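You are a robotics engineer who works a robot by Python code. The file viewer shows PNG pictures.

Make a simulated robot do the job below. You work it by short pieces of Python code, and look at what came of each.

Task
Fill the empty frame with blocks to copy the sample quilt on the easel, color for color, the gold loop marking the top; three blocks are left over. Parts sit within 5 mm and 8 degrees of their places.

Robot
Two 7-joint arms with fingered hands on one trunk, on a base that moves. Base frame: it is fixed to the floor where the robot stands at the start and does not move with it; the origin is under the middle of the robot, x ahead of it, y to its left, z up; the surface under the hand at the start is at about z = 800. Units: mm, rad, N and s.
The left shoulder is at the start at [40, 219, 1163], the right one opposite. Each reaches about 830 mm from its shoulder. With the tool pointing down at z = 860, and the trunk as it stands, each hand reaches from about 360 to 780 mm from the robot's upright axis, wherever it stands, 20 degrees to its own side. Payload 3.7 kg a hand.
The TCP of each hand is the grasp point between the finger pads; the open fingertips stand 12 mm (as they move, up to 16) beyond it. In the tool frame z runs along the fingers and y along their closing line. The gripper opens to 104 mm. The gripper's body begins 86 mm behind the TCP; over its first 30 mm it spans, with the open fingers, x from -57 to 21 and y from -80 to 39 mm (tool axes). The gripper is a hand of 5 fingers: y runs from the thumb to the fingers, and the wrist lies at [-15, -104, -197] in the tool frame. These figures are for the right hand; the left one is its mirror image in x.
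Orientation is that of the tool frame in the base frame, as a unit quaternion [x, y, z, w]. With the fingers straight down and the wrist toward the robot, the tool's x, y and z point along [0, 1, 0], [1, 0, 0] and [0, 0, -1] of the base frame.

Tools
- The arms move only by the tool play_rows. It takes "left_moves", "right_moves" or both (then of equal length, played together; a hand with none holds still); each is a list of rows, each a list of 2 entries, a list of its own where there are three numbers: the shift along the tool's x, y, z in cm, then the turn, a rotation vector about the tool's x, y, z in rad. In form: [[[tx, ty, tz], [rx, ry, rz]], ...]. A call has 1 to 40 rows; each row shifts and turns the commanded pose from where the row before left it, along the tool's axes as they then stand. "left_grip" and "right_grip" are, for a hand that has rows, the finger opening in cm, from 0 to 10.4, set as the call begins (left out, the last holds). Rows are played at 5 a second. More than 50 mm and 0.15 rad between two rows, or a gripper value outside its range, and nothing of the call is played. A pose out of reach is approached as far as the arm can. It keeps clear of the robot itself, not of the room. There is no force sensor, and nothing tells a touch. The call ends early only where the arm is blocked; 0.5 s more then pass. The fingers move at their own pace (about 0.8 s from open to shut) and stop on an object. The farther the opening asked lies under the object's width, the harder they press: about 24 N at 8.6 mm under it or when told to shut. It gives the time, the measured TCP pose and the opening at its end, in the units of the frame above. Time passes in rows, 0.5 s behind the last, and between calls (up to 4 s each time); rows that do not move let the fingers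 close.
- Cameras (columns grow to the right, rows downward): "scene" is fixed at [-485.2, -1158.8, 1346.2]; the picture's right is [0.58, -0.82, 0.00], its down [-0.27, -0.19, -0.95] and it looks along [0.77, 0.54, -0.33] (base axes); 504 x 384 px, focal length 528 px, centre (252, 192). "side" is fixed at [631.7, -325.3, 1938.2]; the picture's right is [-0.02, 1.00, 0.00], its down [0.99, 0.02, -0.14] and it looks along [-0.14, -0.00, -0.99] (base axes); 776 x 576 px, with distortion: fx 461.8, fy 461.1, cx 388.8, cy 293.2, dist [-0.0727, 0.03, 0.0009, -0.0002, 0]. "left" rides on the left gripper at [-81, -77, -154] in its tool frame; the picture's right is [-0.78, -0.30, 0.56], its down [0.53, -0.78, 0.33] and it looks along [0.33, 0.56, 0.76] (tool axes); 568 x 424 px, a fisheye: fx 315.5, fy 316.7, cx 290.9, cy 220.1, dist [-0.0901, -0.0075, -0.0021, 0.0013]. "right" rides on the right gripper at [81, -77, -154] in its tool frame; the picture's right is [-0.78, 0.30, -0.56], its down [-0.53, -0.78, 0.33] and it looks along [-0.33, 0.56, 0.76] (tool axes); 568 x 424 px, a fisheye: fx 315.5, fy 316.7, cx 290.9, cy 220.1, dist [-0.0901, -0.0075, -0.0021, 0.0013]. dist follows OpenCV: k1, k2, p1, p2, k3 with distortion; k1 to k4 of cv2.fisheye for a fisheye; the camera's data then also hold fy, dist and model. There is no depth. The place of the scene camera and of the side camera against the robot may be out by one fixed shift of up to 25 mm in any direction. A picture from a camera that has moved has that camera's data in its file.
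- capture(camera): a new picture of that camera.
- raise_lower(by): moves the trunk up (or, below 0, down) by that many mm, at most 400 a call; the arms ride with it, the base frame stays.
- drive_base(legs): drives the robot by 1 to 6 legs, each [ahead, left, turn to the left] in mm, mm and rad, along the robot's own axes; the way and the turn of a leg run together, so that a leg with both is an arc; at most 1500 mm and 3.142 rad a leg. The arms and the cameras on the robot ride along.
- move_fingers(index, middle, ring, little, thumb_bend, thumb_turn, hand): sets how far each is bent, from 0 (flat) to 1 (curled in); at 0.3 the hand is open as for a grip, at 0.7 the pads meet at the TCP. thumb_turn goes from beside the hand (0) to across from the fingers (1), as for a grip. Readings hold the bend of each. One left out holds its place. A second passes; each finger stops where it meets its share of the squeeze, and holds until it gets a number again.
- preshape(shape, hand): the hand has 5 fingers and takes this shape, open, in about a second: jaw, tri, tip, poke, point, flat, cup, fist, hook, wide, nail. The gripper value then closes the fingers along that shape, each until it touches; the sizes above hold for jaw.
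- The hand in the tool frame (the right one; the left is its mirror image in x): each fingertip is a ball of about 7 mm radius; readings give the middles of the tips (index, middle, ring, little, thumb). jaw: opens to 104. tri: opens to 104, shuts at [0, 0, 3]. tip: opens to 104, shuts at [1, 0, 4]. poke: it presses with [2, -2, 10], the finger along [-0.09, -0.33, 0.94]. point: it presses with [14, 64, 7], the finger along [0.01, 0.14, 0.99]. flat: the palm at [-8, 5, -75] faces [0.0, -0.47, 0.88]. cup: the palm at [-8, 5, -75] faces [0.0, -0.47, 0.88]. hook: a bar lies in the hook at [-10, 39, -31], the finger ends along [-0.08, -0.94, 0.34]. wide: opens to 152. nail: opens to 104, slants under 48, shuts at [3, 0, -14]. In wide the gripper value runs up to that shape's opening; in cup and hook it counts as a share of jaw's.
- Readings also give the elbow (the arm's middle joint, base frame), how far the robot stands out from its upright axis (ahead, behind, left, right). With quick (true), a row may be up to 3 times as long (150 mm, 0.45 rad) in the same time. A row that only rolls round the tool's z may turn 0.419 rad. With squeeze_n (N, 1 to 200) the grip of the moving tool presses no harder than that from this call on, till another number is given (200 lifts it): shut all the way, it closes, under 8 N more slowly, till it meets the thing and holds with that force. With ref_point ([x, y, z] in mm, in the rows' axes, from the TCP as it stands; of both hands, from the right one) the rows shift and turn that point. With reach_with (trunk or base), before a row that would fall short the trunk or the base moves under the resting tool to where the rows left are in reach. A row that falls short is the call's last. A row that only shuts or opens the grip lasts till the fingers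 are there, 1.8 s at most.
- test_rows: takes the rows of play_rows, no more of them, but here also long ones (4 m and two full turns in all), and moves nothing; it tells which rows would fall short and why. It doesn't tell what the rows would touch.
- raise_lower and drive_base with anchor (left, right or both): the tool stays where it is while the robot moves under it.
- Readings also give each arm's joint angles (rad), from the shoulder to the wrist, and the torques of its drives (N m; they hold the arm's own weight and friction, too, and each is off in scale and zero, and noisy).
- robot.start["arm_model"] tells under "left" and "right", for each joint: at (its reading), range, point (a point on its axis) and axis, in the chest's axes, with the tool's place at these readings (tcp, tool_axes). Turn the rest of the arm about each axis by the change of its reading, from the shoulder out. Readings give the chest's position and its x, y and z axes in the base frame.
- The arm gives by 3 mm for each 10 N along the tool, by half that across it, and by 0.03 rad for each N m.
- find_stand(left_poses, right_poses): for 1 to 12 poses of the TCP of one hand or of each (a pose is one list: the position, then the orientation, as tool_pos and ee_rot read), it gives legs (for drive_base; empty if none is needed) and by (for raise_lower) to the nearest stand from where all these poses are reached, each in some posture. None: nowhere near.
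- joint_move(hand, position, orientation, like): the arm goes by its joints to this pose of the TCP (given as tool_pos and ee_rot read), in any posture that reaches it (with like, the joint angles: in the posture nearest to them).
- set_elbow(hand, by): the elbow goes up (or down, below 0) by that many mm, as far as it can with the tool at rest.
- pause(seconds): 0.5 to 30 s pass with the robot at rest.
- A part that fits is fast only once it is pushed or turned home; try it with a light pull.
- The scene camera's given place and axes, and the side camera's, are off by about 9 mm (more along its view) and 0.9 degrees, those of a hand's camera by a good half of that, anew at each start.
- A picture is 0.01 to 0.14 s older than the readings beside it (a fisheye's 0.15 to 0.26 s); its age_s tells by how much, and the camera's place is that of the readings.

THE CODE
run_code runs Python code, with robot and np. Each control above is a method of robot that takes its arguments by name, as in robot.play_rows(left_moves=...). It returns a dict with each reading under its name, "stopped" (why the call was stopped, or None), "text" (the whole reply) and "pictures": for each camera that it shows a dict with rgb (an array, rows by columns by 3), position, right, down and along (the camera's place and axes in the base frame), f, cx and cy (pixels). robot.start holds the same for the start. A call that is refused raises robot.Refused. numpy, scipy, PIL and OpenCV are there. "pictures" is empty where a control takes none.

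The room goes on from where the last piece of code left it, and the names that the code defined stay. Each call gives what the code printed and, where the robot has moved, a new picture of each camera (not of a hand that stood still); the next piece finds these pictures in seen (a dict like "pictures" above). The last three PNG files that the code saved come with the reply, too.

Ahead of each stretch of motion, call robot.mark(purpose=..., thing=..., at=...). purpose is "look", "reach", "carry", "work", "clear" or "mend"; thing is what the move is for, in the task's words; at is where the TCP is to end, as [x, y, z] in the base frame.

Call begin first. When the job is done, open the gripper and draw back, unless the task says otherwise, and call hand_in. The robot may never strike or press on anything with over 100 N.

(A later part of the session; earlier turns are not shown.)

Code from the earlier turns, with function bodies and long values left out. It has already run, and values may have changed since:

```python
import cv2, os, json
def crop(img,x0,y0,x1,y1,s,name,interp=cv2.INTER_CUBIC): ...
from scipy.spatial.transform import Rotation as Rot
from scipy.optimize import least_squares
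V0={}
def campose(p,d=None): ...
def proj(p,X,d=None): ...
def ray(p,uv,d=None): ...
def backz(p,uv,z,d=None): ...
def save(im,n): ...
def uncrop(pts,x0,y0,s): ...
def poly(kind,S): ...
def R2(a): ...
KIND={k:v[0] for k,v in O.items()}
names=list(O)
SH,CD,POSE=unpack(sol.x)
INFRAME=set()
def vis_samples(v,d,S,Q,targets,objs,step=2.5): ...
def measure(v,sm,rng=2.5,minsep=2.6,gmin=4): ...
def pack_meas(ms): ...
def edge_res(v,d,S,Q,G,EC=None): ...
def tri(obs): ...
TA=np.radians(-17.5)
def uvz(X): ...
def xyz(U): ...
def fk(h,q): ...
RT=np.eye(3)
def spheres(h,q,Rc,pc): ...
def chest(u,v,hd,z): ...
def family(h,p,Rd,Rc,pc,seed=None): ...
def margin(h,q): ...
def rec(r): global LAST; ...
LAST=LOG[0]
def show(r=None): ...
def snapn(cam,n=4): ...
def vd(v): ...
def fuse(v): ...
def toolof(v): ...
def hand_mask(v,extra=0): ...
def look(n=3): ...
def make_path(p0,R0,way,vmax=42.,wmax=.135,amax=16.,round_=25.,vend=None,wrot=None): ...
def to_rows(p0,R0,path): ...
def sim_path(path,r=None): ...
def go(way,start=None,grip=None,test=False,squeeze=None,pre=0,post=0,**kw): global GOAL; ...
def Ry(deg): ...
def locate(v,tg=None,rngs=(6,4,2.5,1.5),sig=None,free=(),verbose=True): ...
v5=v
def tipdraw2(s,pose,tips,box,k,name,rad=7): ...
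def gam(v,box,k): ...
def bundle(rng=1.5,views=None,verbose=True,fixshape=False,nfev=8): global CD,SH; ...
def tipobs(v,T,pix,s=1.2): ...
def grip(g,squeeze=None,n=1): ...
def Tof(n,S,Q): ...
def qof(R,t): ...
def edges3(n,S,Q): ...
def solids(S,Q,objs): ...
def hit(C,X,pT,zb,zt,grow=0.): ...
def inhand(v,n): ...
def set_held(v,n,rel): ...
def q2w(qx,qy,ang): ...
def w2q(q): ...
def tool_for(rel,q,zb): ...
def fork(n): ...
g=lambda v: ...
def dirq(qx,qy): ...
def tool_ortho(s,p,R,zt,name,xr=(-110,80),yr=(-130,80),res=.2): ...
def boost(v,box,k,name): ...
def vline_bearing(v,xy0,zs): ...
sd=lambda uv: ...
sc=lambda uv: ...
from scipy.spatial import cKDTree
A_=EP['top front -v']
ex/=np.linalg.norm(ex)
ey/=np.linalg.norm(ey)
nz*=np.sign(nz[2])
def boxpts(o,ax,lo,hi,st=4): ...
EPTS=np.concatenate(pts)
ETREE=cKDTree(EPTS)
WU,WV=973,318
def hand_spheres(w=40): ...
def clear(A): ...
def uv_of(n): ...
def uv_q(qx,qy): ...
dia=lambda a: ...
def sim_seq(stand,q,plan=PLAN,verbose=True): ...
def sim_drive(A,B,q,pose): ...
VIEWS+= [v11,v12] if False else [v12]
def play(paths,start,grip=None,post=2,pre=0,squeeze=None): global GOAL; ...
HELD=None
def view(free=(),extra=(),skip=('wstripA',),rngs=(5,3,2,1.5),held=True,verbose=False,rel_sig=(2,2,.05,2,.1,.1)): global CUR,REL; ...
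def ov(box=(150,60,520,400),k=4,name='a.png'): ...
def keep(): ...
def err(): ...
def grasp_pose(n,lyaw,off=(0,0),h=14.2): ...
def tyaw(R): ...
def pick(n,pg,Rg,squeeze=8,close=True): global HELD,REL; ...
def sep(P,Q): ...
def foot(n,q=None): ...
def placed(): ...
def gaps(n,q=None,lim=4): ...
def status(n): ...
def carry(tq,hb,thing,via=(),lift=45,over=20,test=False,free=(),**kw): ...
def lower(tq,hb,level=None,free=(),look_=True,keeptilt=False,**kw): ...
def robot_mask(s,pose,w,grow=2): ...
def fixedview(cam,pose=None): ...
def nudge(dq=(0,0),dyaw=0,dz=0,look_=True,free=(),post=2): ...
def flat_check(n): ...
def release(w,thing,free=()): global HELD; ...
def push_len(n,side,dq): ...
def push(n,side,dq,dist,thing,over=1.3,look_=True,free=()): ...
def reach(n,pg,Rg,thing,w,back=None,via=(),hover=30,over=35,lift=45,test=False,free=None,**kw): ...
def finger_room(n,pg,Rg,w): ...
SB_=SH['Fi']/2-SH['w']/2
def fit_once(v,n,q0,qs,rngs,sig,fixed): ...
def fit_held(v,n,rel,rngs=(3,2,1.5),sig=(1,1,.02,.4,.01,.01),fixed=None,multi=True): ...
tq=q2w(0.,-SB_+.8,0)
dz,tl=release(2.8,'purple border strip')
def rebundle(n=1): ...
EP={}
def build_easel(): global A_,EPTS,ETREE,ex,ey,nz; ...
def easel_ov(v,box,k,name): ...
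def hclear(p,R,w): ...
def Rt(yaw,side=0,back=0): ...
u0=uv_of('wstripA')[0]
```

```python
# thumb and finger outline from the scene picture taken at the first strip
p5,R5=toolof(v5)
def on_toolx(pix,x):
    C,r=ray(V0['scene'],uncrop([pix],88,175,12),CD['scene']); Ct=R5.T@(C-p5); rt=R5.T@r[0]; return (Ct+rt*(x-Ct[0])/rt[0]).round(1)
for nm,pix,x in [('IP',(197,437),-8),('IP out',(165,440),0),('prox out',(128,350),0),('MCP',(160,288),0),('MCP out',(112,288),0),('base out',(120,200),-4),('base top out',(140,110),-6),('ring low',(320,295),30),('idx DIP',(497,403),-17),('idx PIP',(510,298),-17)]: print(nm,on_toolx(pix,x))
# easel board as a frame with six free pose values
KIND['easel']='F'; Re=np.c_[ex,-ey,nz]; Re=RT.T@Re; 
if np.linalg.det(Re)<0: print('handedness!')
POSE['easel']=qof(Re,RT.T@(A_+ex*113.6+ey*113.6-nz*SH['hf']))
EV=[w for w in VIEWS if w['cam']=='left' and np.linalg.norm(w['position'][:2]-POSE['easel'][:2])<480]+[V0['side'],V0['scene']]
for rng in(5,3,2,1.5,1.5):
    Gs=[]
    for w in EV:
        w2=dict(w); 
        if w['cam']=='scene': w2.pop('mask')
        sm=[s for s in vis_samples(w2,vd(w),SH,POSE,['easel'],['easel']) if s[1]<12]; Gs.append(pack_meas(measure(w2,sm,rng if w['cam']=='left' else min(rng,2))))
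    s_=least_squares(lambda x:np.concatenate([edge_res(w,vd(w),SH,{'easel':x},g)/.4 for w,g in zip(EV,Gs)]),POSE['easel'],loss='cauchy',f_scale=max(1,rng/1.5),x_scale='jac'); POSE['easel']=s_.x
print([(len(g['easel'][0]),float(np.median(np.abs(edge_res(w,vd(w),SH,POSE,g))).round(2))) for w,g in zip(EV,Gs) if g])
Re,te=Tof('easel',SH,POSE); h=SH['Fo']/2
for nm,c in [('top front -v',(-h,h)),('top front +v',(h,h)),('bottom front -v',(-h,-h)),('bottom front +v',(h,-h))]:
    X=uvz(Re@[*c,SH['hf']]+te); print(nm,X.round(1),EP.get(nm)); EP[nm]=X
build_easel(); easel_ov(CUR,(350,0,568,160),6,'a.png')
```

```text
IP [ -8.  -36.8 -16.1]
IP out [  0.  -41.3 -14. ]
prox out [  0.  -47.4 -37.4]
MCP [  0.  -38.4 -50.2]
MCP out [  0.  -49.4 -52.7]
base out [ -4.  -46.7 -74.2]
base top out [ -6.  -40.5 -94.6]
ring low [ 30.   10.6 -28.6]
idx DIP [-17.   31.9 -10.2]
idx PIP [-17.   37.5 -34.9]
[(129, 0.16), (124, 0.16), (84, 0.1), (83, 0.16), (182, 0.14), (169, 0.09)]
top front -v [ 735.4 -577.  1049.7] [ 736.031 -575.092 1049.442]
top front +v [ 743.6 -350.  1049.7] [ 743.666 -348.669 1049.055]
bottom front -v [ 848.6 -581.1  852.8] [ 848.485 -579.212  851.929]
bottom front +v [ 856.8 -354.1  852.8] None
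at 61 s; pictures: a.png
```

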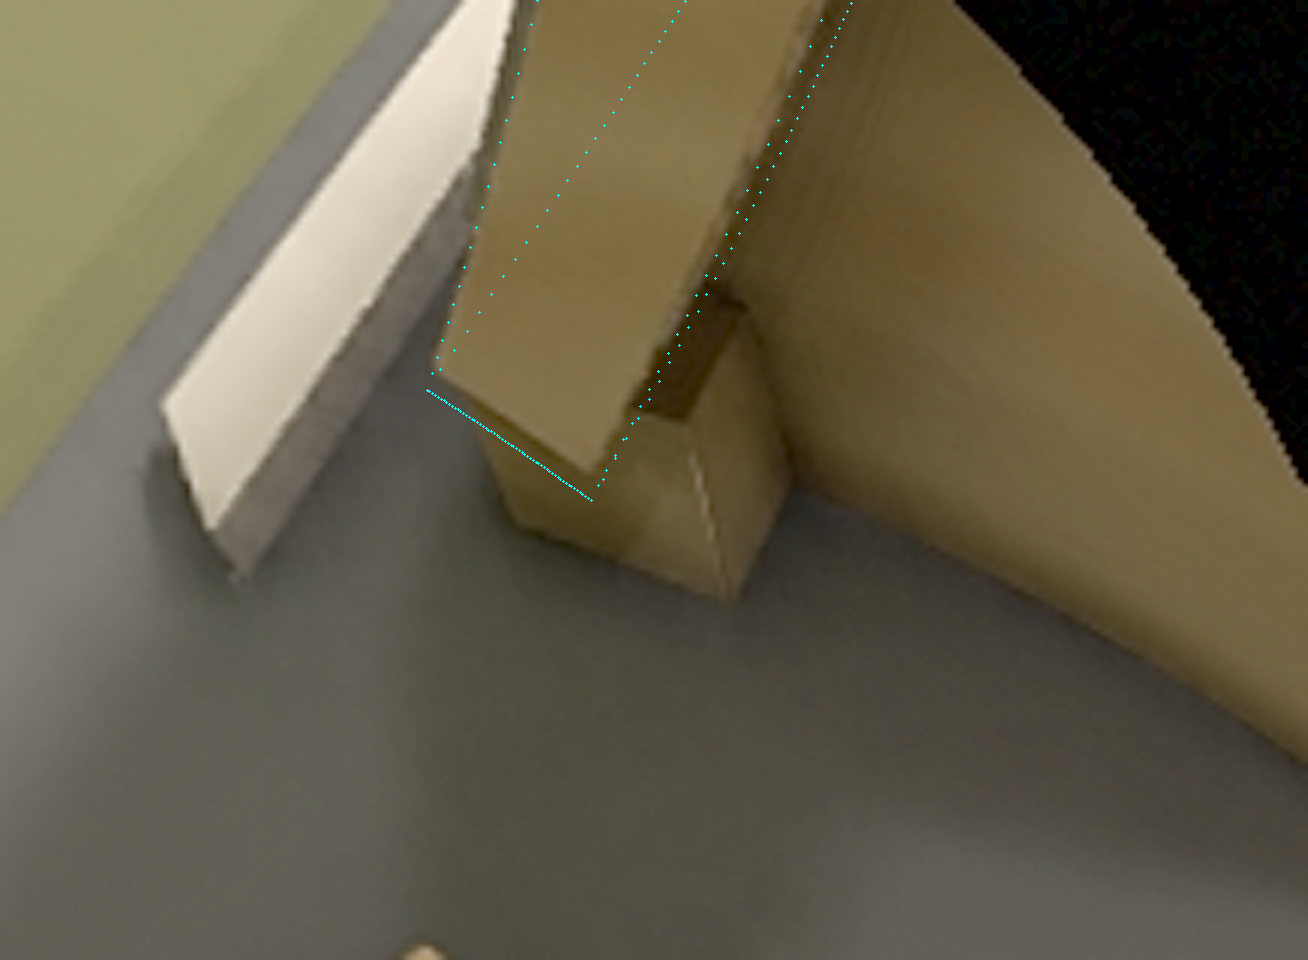

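```python
def hand_spheres(w=40):
    k=.25*(w-30)
    return np.array([[15,-104,-197,56],[15,-71,-153,41],[15,-50,-128,34],[-2,-15,-103,19],[38,-15,-100,19],[-3,20,-84,18],[18,21,-84,18],[46,12,-76,13],[15,-55,-115,26],[-5,-30,-76,17],[0,-37-k,-51,11.5],[0,-w/2-17,-15,7.5],[10,48+k,-42,8.5],[-10,38+k,-33,8.5],[10,w/2+20,-14,8],[-10,w/2+16,-11,8],[30,28,-42,9],[46,20,-42,9],[-86,-83,-163,19],[-50,-84,-158,10],[0,-36.5-1.5*k,-35,9.5],[30,8,-37,8.5],[43,2,-42,8.5]],float)
HS=hand_spheres(40)
def hc(p,R,w):
    hs=hand_spheres(w); U=(hs[:,:3]@R.T+p)@RT.T; r=hs[:,3]; return (ETREE.query(U)[0]-r).min(),(WU-U[:,0]-r).min()
out=[]
for tv in(-370,-374,-378):
  for side in(10,14,18,22,26,30):
    for yaw in(-30,-25,-20,-15,-10,-5,0):
      for back in(-4,0,4):
        for du in(-1,0,1):
            R=Rt(yaw,side,back); p=xyz([u0+du,tv,SH['z0']+14]); e,f=hc(p,R,30); out.append((round(min(e,f),1),round(e,1),round(f,1),tv,side,yaw,back,du))
out.sort(reverse=True)
for s_ in(10,14,18,22,26,30): print([tuple(map(float,o)) for o in out if o[4]==s_][:3])
for tv,yaw,side in[(-315,0,0),(-305,0,0),(-305,0,5),(-305,-10,5),(-290,-10,0),(-280,0,0),(-270,0,0),(-260,0,0),(-250,0,0),(-250,5,0)]:
    print(tv,yaw,side,hclear(xyz([u0,tv,SH['z0']+13.3]),Rt(yaw,side),28))
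print([uvz(np.r_[c,0])[:2].round() for c in foot('frame')],[uvz(np.r_[c,0])[:2].round() for c in foot('wstripA')])
```

```text
[(5.9, 7.5, 5.9, -370.0, 10.0, -5.0, -4.0, -1.0), (5.9, 7.3, 5.9, -374.0, 10.0, -5.0, -4.0, -1.0), (5.7, 6.1, 5.7, -378.0, 10.0, -30.0, -4.0, -1.0)]
[(7.1, 7.2, 7.1, -370.0, 14.0, 0.0, -4.0, -1.0), (6.4, 8.5, 6.4, -370.0, 14.0, -30.0, 0.0, -1.0), (6.4, 7.4, 6.4, -370.0, 14.0, -5.0, 0.0, 1.0)]
[(7.3, 9.6, 7.3, -370.0, 18.0, -30.0, 4.0, -1.0), (7.3, 8.3, 7.3, -374.0, 18.0, -30.0, 4.0, -1.0), (7.3, 7.6, 7.3, -378.0, 18.0, -30.0, 4.0, -1.0)]
[(7.1, 7.3, 7.1, -378.0, 22.0, 0.0, -4.0, -1.0), (7.1, 7.1, 7.1, -374.0, 22.0, 0.0, -4.0, -1.0), (7.0, 7.0, 7.1, -370.0, 22.0, 0.0, -4.0, -1.0)]
[(7.1, 7.5, 7.1, -370.0, 26.0, -15.0, 4.0, -1.0), (7.0, 7.0, 7.1, -378.0, 26.0, 0.0, -4.0, -1.0), (6.9, 6.9, 7.1, -374.0, 26.0, 0.0, -4.0, -1.0)]
[(6.6, 6.6, 7.1, -378.0, 30.0, 0.0, -4.0, -1.0), (6.5, 6.6, 6.5, -370.0, 30.0, -5.0, 0.0, 0.0), (6.5, 6.5, 7.2, -370.0, 30.0, -10.0, 4.0, 0.0)]
-315 0 0 easel 3(18) far 9(12) mat 16(15)
-305 0 0 easel 3(18) far 9(12) mat 16(15)
-305 0 5 easel 8(18) far 9(12) mat 17(15)
-305 -10 5 easel 9(18) far 8(12) mat 17(15)
-290 -10 0 easel 3(18) far 8(12) mat 16(15)
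-280 0 0 easel 10(18) far 9(12) mat 16(15)
-270 0 0 easel 16(18) far 9(12) mat 16(15)
-260 0 0 easel 19(18) far 9(12) mat 16(15)
-250 0 0 easel 22(18) far 9(12) mat 16(15)
-250 5 0 easel 26(18) far 10(12) mat 16(15)
[array([919., -85.]), array([708.,  -1.]), array([ 624., -212.]), array([ 835., -296.])] [array([ 896., -543.]), array([ 917., -522.]), array([ 919., -365.]), array([ 898., -343.])]
at 61 s; pictures: none, as the robot has not moved
```

```python
def best_post(p,R,stand):
    Rc,pc=chest(*stand); F=family('left',p,R,Rc,pc)
    if not F: return None
    b=max(F,key=lambda q:min(margin('left',q),.6)+min(min(clear(spheres('left',q,Rc,pc))[k] for k in('left','table')),40)/100); return round(float(margin('left',b)),2),round(float(b[3]),2)
T=[('pinch',(907,-372,824),Rt(-8,16,0)),('regrip',(907,-278,823),Ry(3)),('right',(806,-64,850),Ry(-111.7)),('ptriB',(425,-50,826),Ry(-87)),('ptriBh',(425,-50,870),Ry(-87)),('rtri',(798,-84,846),Ry(-111.7)),('wtriB',(915,75,826),Ry(25)),('pinkB',(886,162,835),Ry(66)),('redA',(490,125,835),Ry(-14)),('redA2',(490,125,835),Ry(-58)),('yellowA',(520,-21,835),Ry(-116)),('ptriA',(637,-393,826),Ry(27)),('greenB',(438,-382,826),Ry(-43)),('wtriA',(782,152,826),Ry(100))]
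for stand in[(82,-201,-45,1163),(82,-201,-55,1163),(82,-201,-62,1163),(82,-230,-55,1163),(82,-170,-62,1163)]:
    print(stand,{n:best_post(xyz(p),R,stand) for n,p,R in T})
```

```text
(82, -201, -45, 1163) {'pinch': None, 'regrip': (0.63, 0.67), 'right': None, 'ptriB': (0.09, 2.42), 'ptriBh': None, 'rtri': (0.43, 0.47), 'wtriB': (0.76, 0.79), 'pinkB': (0.53, 0.56), 'redA': (0.26, 2.26), 'redA2': (0.35, 1.98), 'yellowA': (0.32, 1.99), 'ptriA': (0.09, 1.52), 'greenB': (0.22, 2.29), 'wtriA': (0.66, 1.03)}
(82, -201, -55, 1163) {'pinch': (0.74, 0.77), 'regrip': (0.79, 0.95), 'right': (0.45, 0.52), 'ptriB': (0.12, 2.4), 'ptriBh': (0.04, 2.47), 'rtri': (0.52, 0.67), 'wtriB': (0.86, 0.9), 'pinkB': (0.65, 0.69), 'redA': (0.3, 2.18), 'redA2': (0.29, 1.9), 'yellowA': (0.24, 2.0), 'ptriA': (0.1, 1.7), 'greenB': (0.1, 2.41), 'wtriA': (0.61, 1.1)}
(82, -201, -62, 1163) {'pinch': (0.9, 0.93), 'regrip': (0.74, 1.08), 'right': (0.44, 0.57), 'ptriB': (0.16, 2.36), 'ptriBh': (0.08, 2.43), 'rtri': (0.49, 0.72), 'wtriB': (0.86, 0.91), 'pinkB': (0.67, 0.7), 'redA': (0.25, 2.11), 'redA2': (0.25, 1.83), 'yellowA': (0.17, 1.98), 'ptriA': (0.08, 1.82), 'greenB': None, 'wtriA': (0.61, 1.11)}
(82, -230, -55, 1163) {'pinch': (0.82, 0.86), 'regrip': (0.77, 1.01), 'right': (0.34, 0.37), 'ptriB': (0.18, 2.33), 'ptriBh': (0.11, 2.4), 'rtri': (0.47, 0.59), 'wtriB': (0.78, 0.82), 'pinkB': (0.53, 0.56), 'redA': (0.33, 2.08), 'redA2': (0.25, 1.79), 'yellowA': (0.2, 1.94), 'ptriA': (0.04, 1.8), 'greenB': None, 'wtriA': (0.63, 1.04)}
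(82, -170, -62, 1163) {'pinch': (0.81, 0.85), 'regrip': (0.76, 1.01), 'right': (0.49, 0.67), 'ptriB': (0.08, 2.43), 'ptriBh': None, 'rtri': (0.54, 0.79), 'wtriB': (0.82, 0.99), 'pinkB': (0.66, 0.81), 'redA': (0.24, 2.21), 'redA2': (0.29, 1.94), 'yellowA': (0.2, 2.04), 'ptriA': (0.07, 1.71), 'greenB': (0.1, 2.41), 'wtriA': (0.67, 1.17)}
at 61 s; pictures: none, as the robot has not moved
```

```python
p,R=toolof(CUR); p1=p+dirq(0,2.5)+[0,0,2]
robot.mark(purpose='clear',thing='purple border strip',at=[*(p1+[0,0,30]).round()])
go([(p1,R),(p1+[0,0,30],R)],start=(p,R),amax=10,round_=5)
robot.mark(purpose='reach',thing='white border strip behind the easel',at=[*xyz([907,-376,825]).round()])
r=rec(robot.drive_base(legs=[[0,0,float(np.radians(-11))]],anchor='left')); show()
view(extra=['wstripA'],free=['pstripA']); status('pstripA')
Rp=Rt(-5,16,0); pp=xyz([u0,-376,SH['z0']+14.9]); php=xyz([u0-2,-362,SH['z0']+46])
way=[(xyz([895,-270,SH['z0']+62]),Rt(-10,13,0)),(php,Rp)]
go(way,start=toolof(CUR),test=True,vmax=30,round_=50,amax=8,vend=5)
for pz,Rz in make_path(*toolof(CUR),way,vmax=30,round_=50,amax=8,vend=5): print(uvz(pz).round(),hclear(pz,Rz,28))
```

```text
t 64.2 stopped None | tcp [ 766.  -434.7  875.8] uvz [ 861.3 -184.2  875.8] yaw -25.62 tilt [1.1  0.35] w 28.2
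  q [-0.14  1.18  0.33  1.43  0.96 -1.06  0.31] elbow [ 538.   52. 1049.] base [  90. -202.] -56.0 chest z 1162.6 {'far': 53, 'left': 197, 'easel': 105, 'table': 145}
  tips [[-9.1, 21.7, 3.9], [9.1, 21.1, 4.6], [24.5, -7.4, -54.7], [36.7, -8.2, -61.1], [-0.2, -21.7, 3.8]] [0.59, 0.6, 0.95, 0.96, 0.59, 1.0]
   pstripA moved [0.2  0.14] -0.06
 dv [ 0.3  0.6 -0.8] [ 0.7  0.6 -4.5] {'pstripA': (89, 0.06)} n 401
  pstripA quilt [  0.45 -90.44  -0.02] bottom 15.24 tilt None {'wstripB': 1.3, 'wR': 1.08, 'wL': 1.98, 'wB': 0.14}
11 rows every row is in reach (np.True_, 0.93, {'far': 6, 'left': 201, 'easel': 10, 'table': 109}, array([ 0.72,  0.82, -0.21,  0.98,  0.58, -1.05,  0.72]))
[ 863. -189.  877.] easel 98(18) far 55(12) mat 70(15)
[ 867. -200.  876.] easel 88(18) far 49(12) mat 70(15)
[ 875. -219.  875.] easel 73(18) far 41(12) mat 69(15)
[ 885. -245.  873.] easel 59(18) far 30(12) mat 68(14)
[ 894. -273.  871.] easel 48(18) far 21(12) mat 64(14)
[ 898. -299.  867.] easel 39(18) far 16(12) mat 60(14)
[ 901. -321.  863.] easel 34(18) far 14(12) mat 56(14)
[ 903. -339.  860.] easel 25(11) far 12(12) mat 53(14)
[ 904. -351.  858.] easel 18(11) far 11(12) mat 51(14)
[ 905. -359.  856.] easel 17(11) far 10(12) mat 49(14)
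[ 906. -362.  856.] easel 15(11) far 10(12) mat 49(14)
at 64 s; pictures: scene, right, left, side
```

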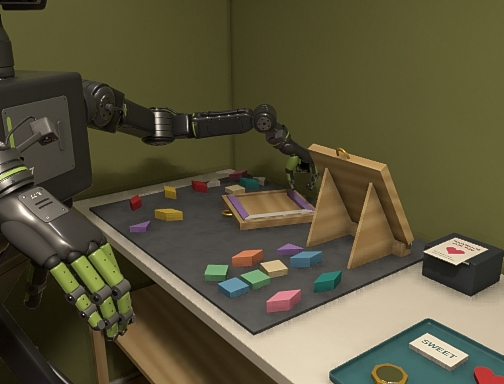

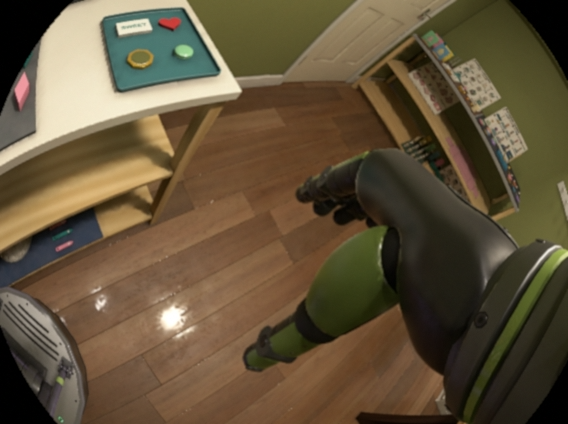

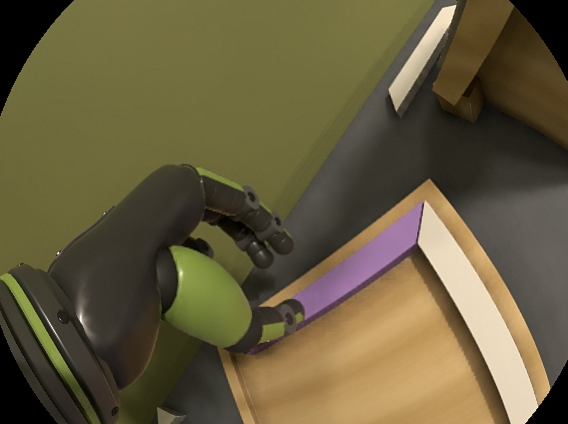

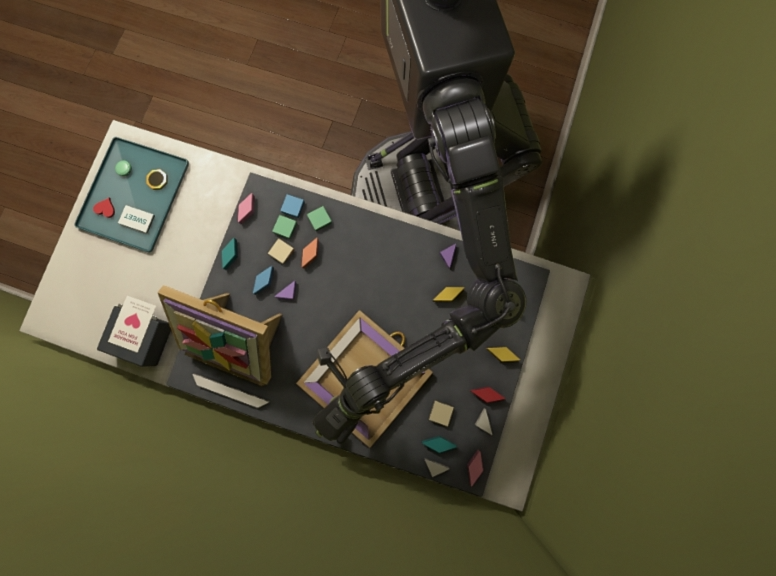

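```python
s_before=snapn('side',3)
go(way,start=toolof(CUR),vmax=30,round_=50,amax=8,vend=5,post=2); show()
view(extra=['wstripA'],verbose=True); err(); print(hclear(*toolof(CUR),28))
s_after=snapn('side',3)
save(np.hstack([np.clip(255*(crop(s['rgb'],220,350,380,490,5,'a.png')/255.)**.6,0,255).astype(np.uint8) for s in(s_before,s_after)]),'a.png')
easel_ov(CUR,(150,0,568,424),3,'b.png')
```

```text
t 66.9 stopped None | tcp [ 756.2 -618.2  855. ] uvz [ 907.1 -362.2  855. ] yaw -4.98 tilt [-15.78   0.11] w 28.2
  q [ 0.71  0.82 -0.18  0.98  0.56 -1.05  0.7 ] elbow [ 571. -114. 1007.] base [  90. -202.] -56.0 chest z 1162.9 {'far': 4, 'left': 363, 'easel': 13, 'table': 107}
  tips [[-9.1, 21.7, 3.9], [9.1, 21.1, 4.6], [24.5, -7.4, -54.7], [36.7, -8.2, -61.1], [-0.2, -21.7, 3.8]] [0.59, 0.6, 0.95, 0.96, 0.59, 1.0]
 dv [ 0.6 -0.7 -0.3] [ 0.6 -1.5  1.7] {'pstripA': (11, 0.05), 'frame': (37, 0.06), 'wstripA': (133, 0.06)} n 181
 track err [ 0.94 -0.87 -0.25] [ 0.4 -1.6  1.7] tq [5.83, -0.14, 0.72]
easel 16(11) far 9(12) mat 49(14)
at 67 s; pictures: scene, left, side, a.png, b.png
```

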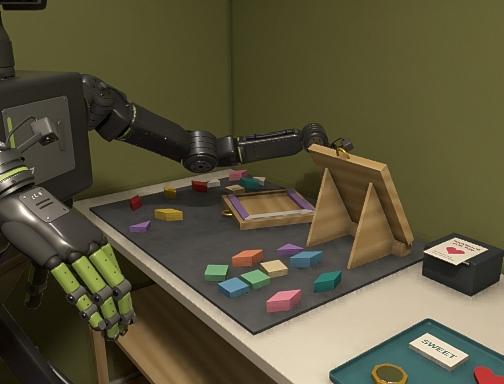

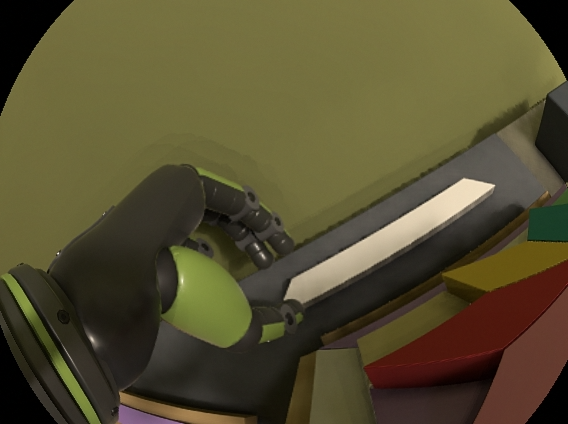

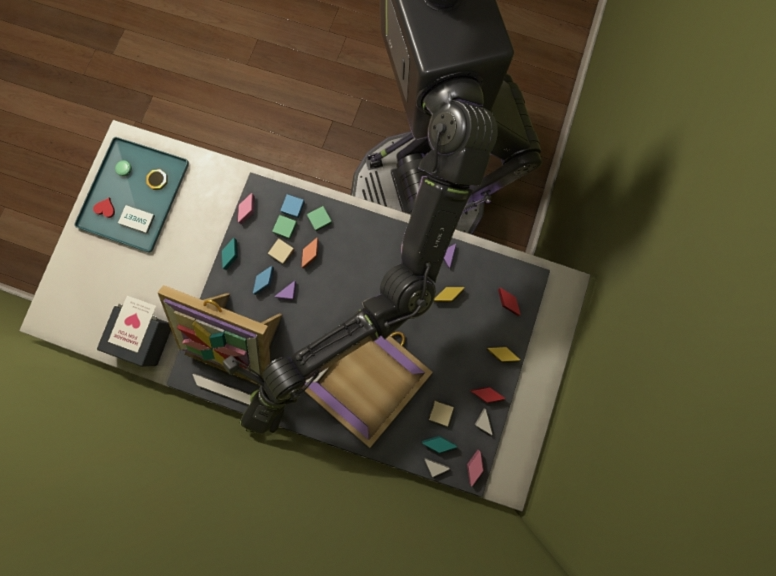

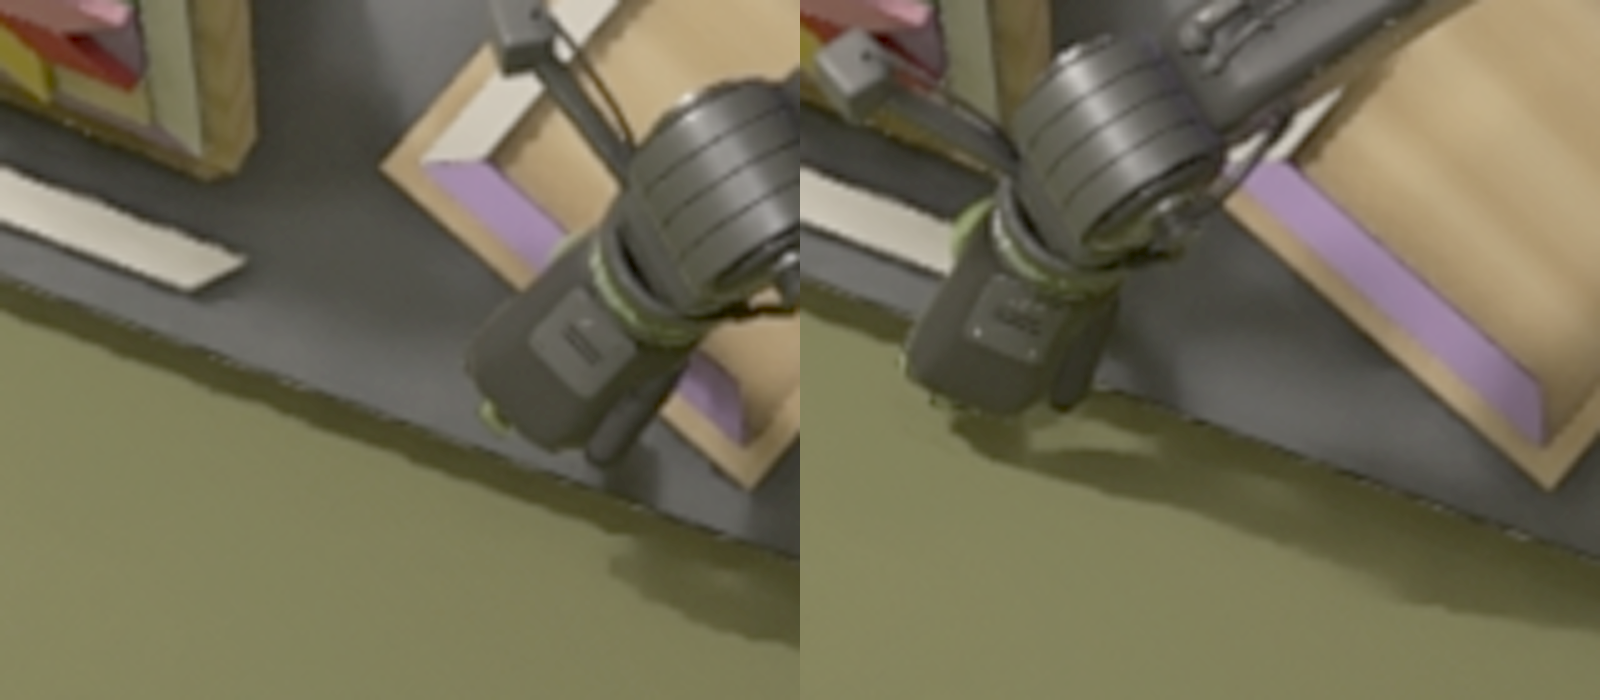

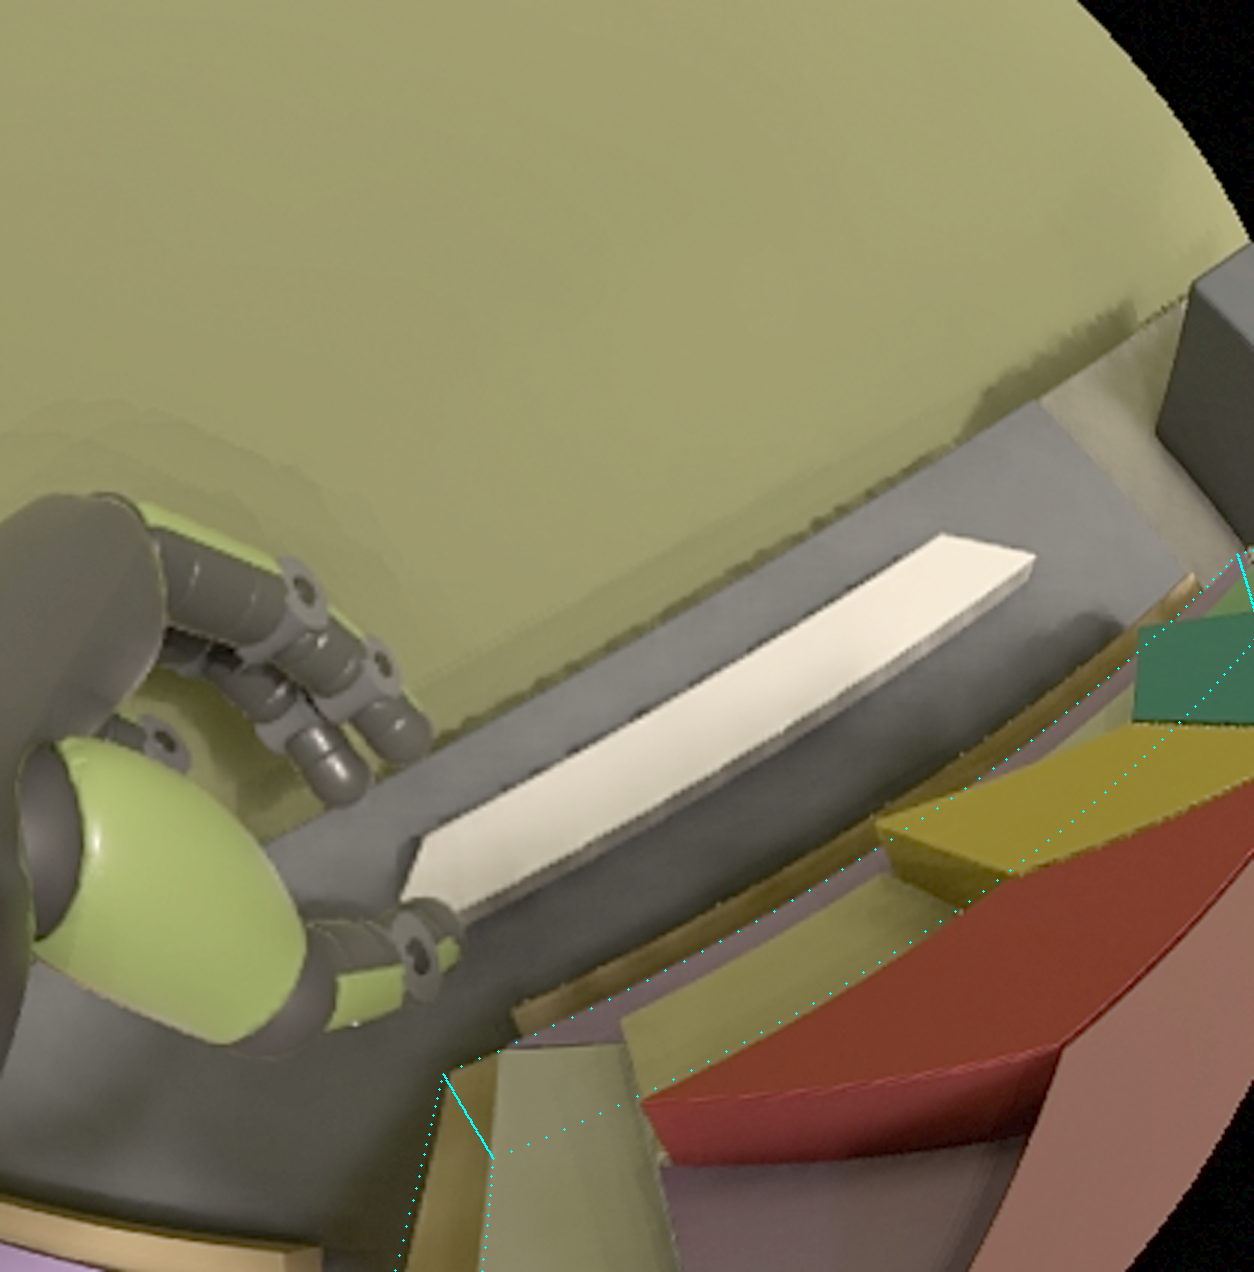

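```python
w=VIEWS[-1]; b0=backz(w,uncrop([(515,525),(730,600)],350,0,6),SH['z0'],vd(w)); print('bar foot',[uvz(b).round(1) for b in b0])
for z in(25,30,35,40,45,50): print(z,uvz(backz(CUR,uncrop([(513,1014)],150,0,3),SH['z0']+z,vd(CUR))[0]).round(1))
view(free=['wstripA'],extra=['wstripA']); print(uv_of('wstripA'),[uvz(np.r_[c,0])[:2].round(1) for c in foot('wstripA')])
u0=uv_of('wstripA')[0]+.6; pp=xyz([u0+.5,-376,SH['z0']+14.9]); print(hclear(pp,Rp,28))
for t in np.array(LAST['left_fingertips'])[[0,1,4]]: print(uvz(Rp@t+pp).round(1)-[0,0,SH['z0']])
for t in hand_spheres(28)[[11,20,10]]: print((uvz(Rp@t[:3]+pp)-[0,0,SH['z0']]).round(1),t[3])
```

```text
bar foot [array([ 864.5, -368.4,  809.8]), array([ 831. , -368.8,  809.8])]
25 [ 866.  -367.8  834.8]
30 [ 864.9 -368.6  839.8]
35 [ 863.8 -369.3  844.8]
40 [ 862.7 -370.1  849.8]
45 [ 861.5 -370.9  854.8]
50 [ 860.4 -371.7  859.8]
   wstripA moved [-0.02 -0.39] 0.04
 dv [ 0.9 -1.1 -0.4] [ 1.2 -1.2  2.3] {'wstripA': (133, 0.06)} n 183
[ 907.657 -443.447] [array([ 896.2, -543.1]), array([ 917.6, -522. ]), array([ 918.9, -365.1]), array([ 897.8, -343.7])]
easel 9(20) far 7(12) mat 18(14)
[ 929.5   -387.7     13.646]
[ 930.4   -370.4      7.946]
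[ 887.    -375.3     11.346]
[ 878.2 -369.2   29.3] 7.5
[ 874.  -363.3   48.5] 9.5
[ 873.6 -358.8   63.9] 11.5
at 67 s; pictures: none, as the robot has not moved
```

```python
robot.mark(purpose='reach',thing='white border strip behind the easel',at=[*pp.round()])
go([(pp+[0,0,16],Rp),(pp,Rp)],start=toolof(CUR),amax=5,vend=3,post=2,round_=8); show()
view(extra=['wstripA'],free=['wstripA']); err(); p,R=toolof(CUR); print(hclear(p,R,28))
for t in np.array(LAST['left_fingertips'])[[0,1,4]]: print(uvz(R@t+p).round(1)-[0,0,SH['z0']])
ov((150,100,568,424),3)
```

```text
t 68.8 stopped None | tcp [ 754.9 -630.1  823.7] uvz [ 909.4 -373.9  823.7] yaw -4.86 tilt [-16.23  -0.23] w 28.2
  q [ 0.74  0.76 -0.2   0.86  0.54 -0.96  0.68] elbow [ 562. -130. 1002.] base [  90. -202.] -56.0 chest z 1162.9 {'far': 2, 'left': 365, 'easel': 5, 'table': 102}
  tips [[-9.1, 21.7, 3.9], [9.1, 21.1, 4.6], [24.5, -7.4, -54.7], [36.7, -8.2, -61.1], [-0.2, -21.7, 3.8]] [0.59, 0.6, 0.95, 0.96, 0.59, 1.0]
   wstripA moved [0.67 1.16] 0.01
 dv [-0.  -0.3 -0.1] [ 0.6 -0.8  0.2] {'wstripA': (129, 0.05)} n 151
 track err [ 0.74  1.48 -0.16] [-5.7  6.6  1.7] tq [6.07, -0.12, 0.64]
easel 9(20) far 6(12) mat 17(14)
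[ 929.8   -386.      13.446]
[ 930.6   -368.8      7.646]
[ 887.3   -373.8     11.246]
at 69 s; pictures: scene, left, side, a.png
```

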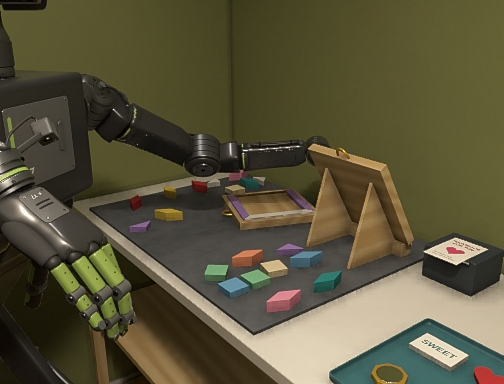

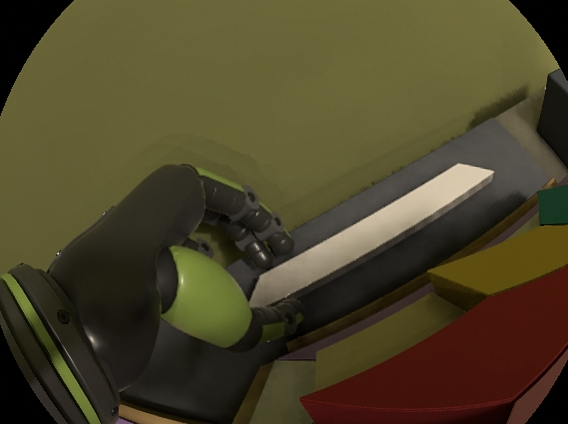

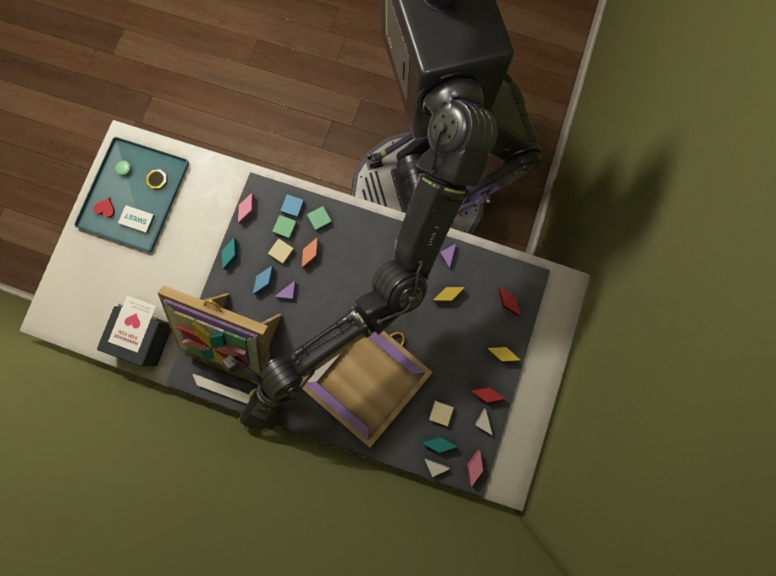

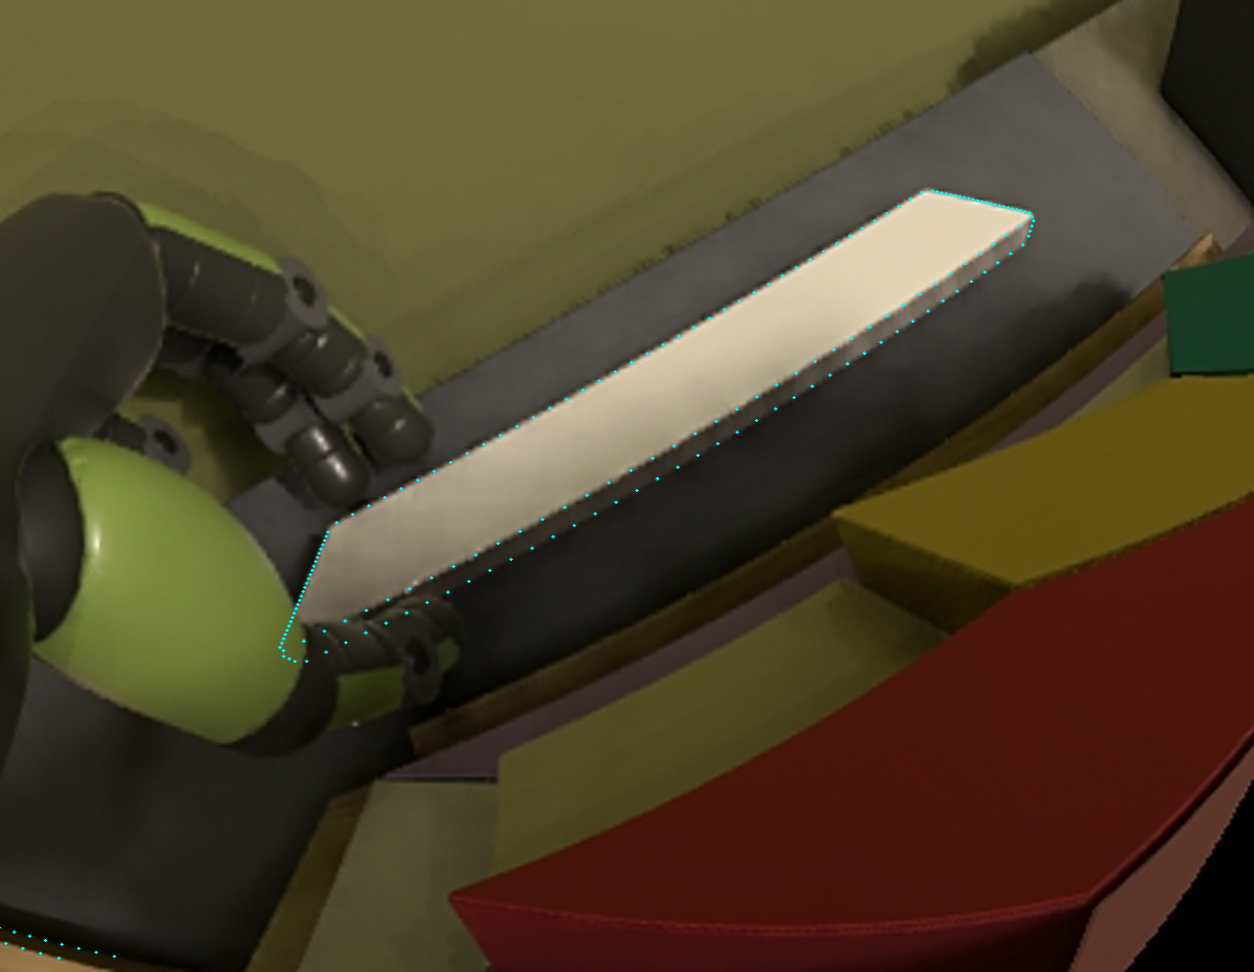

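```python
grip(0,6); show(); fork('wstripA'); view(extra=['wstripA'],free=['wstripA'])
p,R=toolof(CUR); d=xyz([.5,160,1.2])
ok=LAST['left_width']>12 and abs(np.degrees(POSE['wstripA'][2]-TA)+90.5)<6; print(ok,uv_of('wstripA'),np.degrees(POSE['wstripA'][2]-TA))
if ok:
    robot.mark(purpose='work',thing='white border strip behind the easel',at=[*(p+d).round()])
    go([(p+d*.1+[0,0,1.1],R),(p+d,R)],start=(p,R),vmax=22,amax=6,post=2); show()
    POSE['wstripA'][:2]+=d[:2]; view(extra=['wstripA'],free=['wstripA'],rngs=(8,5,3,2,1.5),verbose=True); err(); print(uv_of('wstripA'),np.degrees(POSE['wstripA'][2]-TA))
ov((150,100,568,424),3)
```

```text
t 70.9 stopped None | tcp [ 754.5 -630.9  824.4] uvz [ 909.3 -374.8  824.4] yaw -4.95 tilt [-16.39  -0.18] w 16.8
  q [ 0.74  0.76 -0.2   0.86  0.54 -0.96  0.68] elbow [ 562. -130. 1002.] base [  90. -202.] -56.0 chest z 1162.9 {'far': 2, 'left': 365, 'easel': 4, 'table': 102}
  tips [[-8.4, 14.6, 3.7], [9.6, 14.0, 3.9], [25.2, -5.5, -63.6], [35.5, -7.3, -69.3], [0.5, -16.5, 2.4]] [0.65, 0.65, 1.0, 1.0, 0.63, 1.0]
   wstripA moved [-0.87 -0.01] 0.17
 dv [-0.1 -0.2 -0.4] [ 1.7 -1.4  0.4] {'wstripA': (119, 0.06)} n 141
True [ 907.116 -442.412] -90.28946320500525
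t 73.6 stopped None | tcp [ 802.3 -478.1  828.6] uvz [ 908.9 -214.7  828.6] yaw -4.81 tilt [-16.32   0.12] w 13.9
  q [ 0.21  1.05  0.09  1.1   0.9  -0.91  0.57] elbow [ 548.   -1. 1015.] base [  90. -202.] -56.0 chest z 1164.0 {'far': 3, 'left': 250, 'easel': 101, 'table': 113}
  tips [[-8.3, 9.9, 2.3], [9.1, 11.8, 3.1], [24.6, -4.6, -63.0], [37.2, -5.2, -68.9], [-1.7, -11.3, 1.4]] [0.69, 0.67, 1.0, 1.0, 0.64, 1.0]
   wstripA moved [-1.81 -7.39] -3.34
 dv [-0.2 -1.  -0.2] [ 0.4 -1.5  0.2] {'pstripA': (78, 0.25), 'wstripB': (11, 0.08), 'frame': (60, 0.14), 'wstripA': (30, 0.4)} n 179
 track err [-0.66 -0.6   3.58] [-3.3 -1.9  1.9] tq [3.29, -0.2, 0.01]
[ 908.113 -290.003] -93.63066088428566
at 74 s; pictures: scene, left, side, a.png
```

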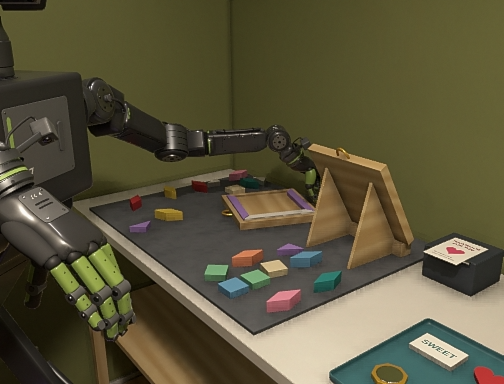

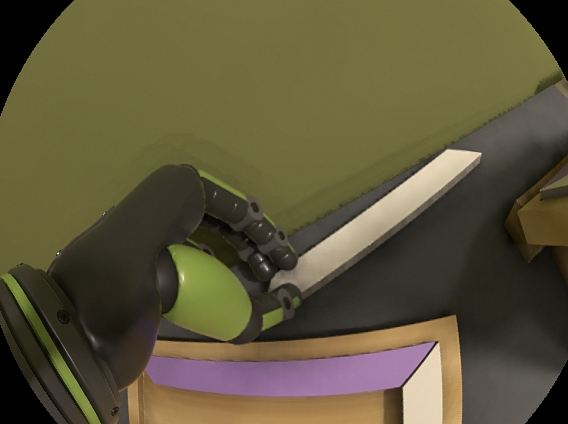

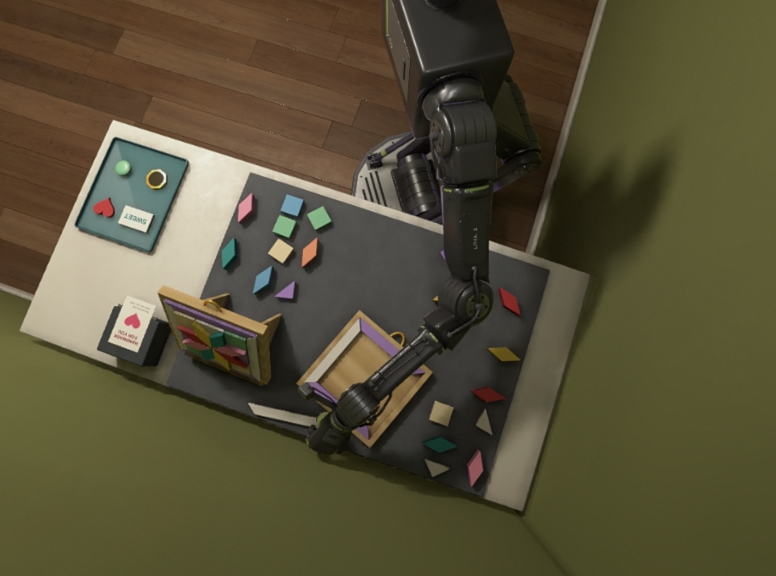

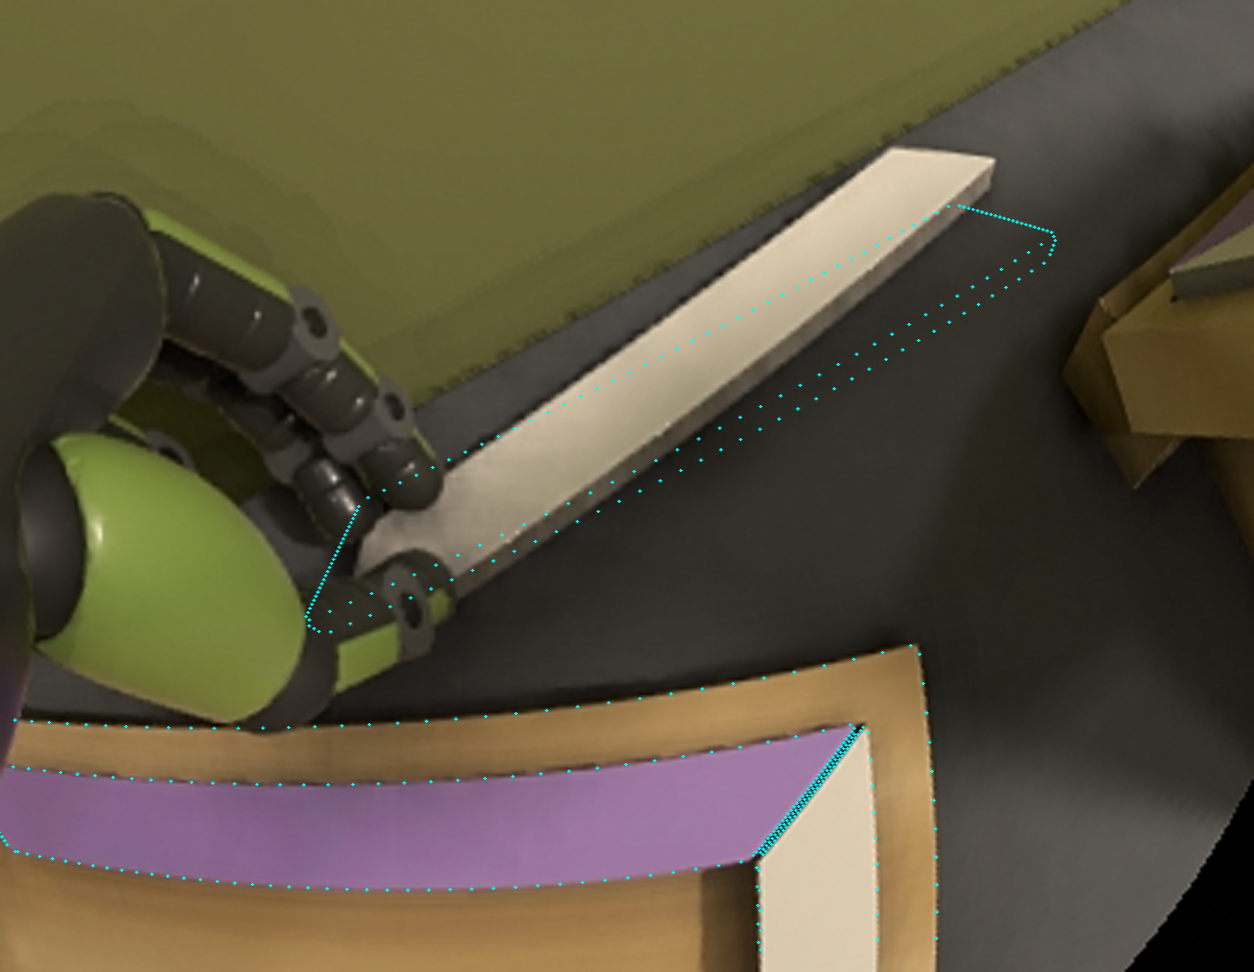

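```python
def init_from(n,v,pix,idx):
    p,h=poly(KIND[n],SH); z=Tof(n,SH,{n:POSE[n][:3]})[1][2]+h; X=backz(v,pix,z,vd(v))[:,:2]; A=p[idx]; a=A-A.mean(0); b=X-X.mean(0)
    th=np.arctan2((a[:,0]*b[:,1]-a[:,1]*b[:,0]).sum(),(a*b).sum()); POSE[n]=np.r_[X.mean(0)-R2(th)@A.mean(0),th]
X=backz(CUR,uncrop([(995,159),(891,149),(470,565)],150,100,3),SH['z0']+SH['hb'],vd(CUR))[:,:2]; dd=X[0]-X[2]; th=np.arctan2(dd[1],dd[0]); POSE['wstripA']=np.r_[X[0]-R2(th)@poly('B',SH)[0][0],th]
view(extra=['wstripA'],free=['wstripA'],verbose=True); print(uv_of('wstripA'),np.degrees(POSE['wstripA'][2]-TA),[uvz(np.r_[c,0])[:2].round(1) for c in foot('wstripA')])
flat_check('wstripA'); p,R=toolof(CUR)
for t in np.array(LAST['left_fingertips'])[[0,1,4]]: print(uvz(R@t+p).round(1)-[0,0,SH['z0']])
print('mat edge',[uvz(x).round(1) for x in backz(CUR,uncrop([(440,395),(750,220),(1000,72)],150,100,3),SH['z0'],vd(CUR))]); print(LAST['left_joint torques'])
ov((200,120,520,360),5)
```

```text
wstripA moved [-0.5  -0.29] 0.05
 dv [-0.1 -1.4  0.1] [ 2.6 -1.9 -0.4] {'pstripA': (78, 0.26), 'wstripB': (11, 0.08), 'frame': (60, 0.14), 'wstripA': (122, 0.06)} n 271
[ 915.895 -290.237] -83.07094195933965 [array([ 917.4, -390.5]), array([ 935.9, -366.8]), array([ 917. , -211.1]), array([ 893.3, -192.5])]
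 held moved xyz [-0.46  0.96  1.26] yaw,tilt deg [-0.03 -0.01  0.1 ] score [0.82, 0.82, 0.82, 0.82, 0.82, 0.82, 0.82] n 121 med 0.07 [(73, 0.16)] sd z,yaw 0.36 0.16
  wstripA quilt [ -78.12 -185.9  -151.45] bottom 1.26 tilt [-0.1  -0.03] {'wL': -69.54, 'wB': -131.5}
[ 917.9   -225.      19.946]
[ 921.1   -208.8     14.146]
[ 897.3   -216.7     18.946]
mat edge [array([ 944.7, -237.6,  809.8]), array([ 945.1, -326.2,  809.8]), array([ 946.3, -426.6,  809.8])]
[5.36, 15.07, 4.06, 3.29, -0.2, 0.01, -0.08]
at 74 s; pictures: a.png
```

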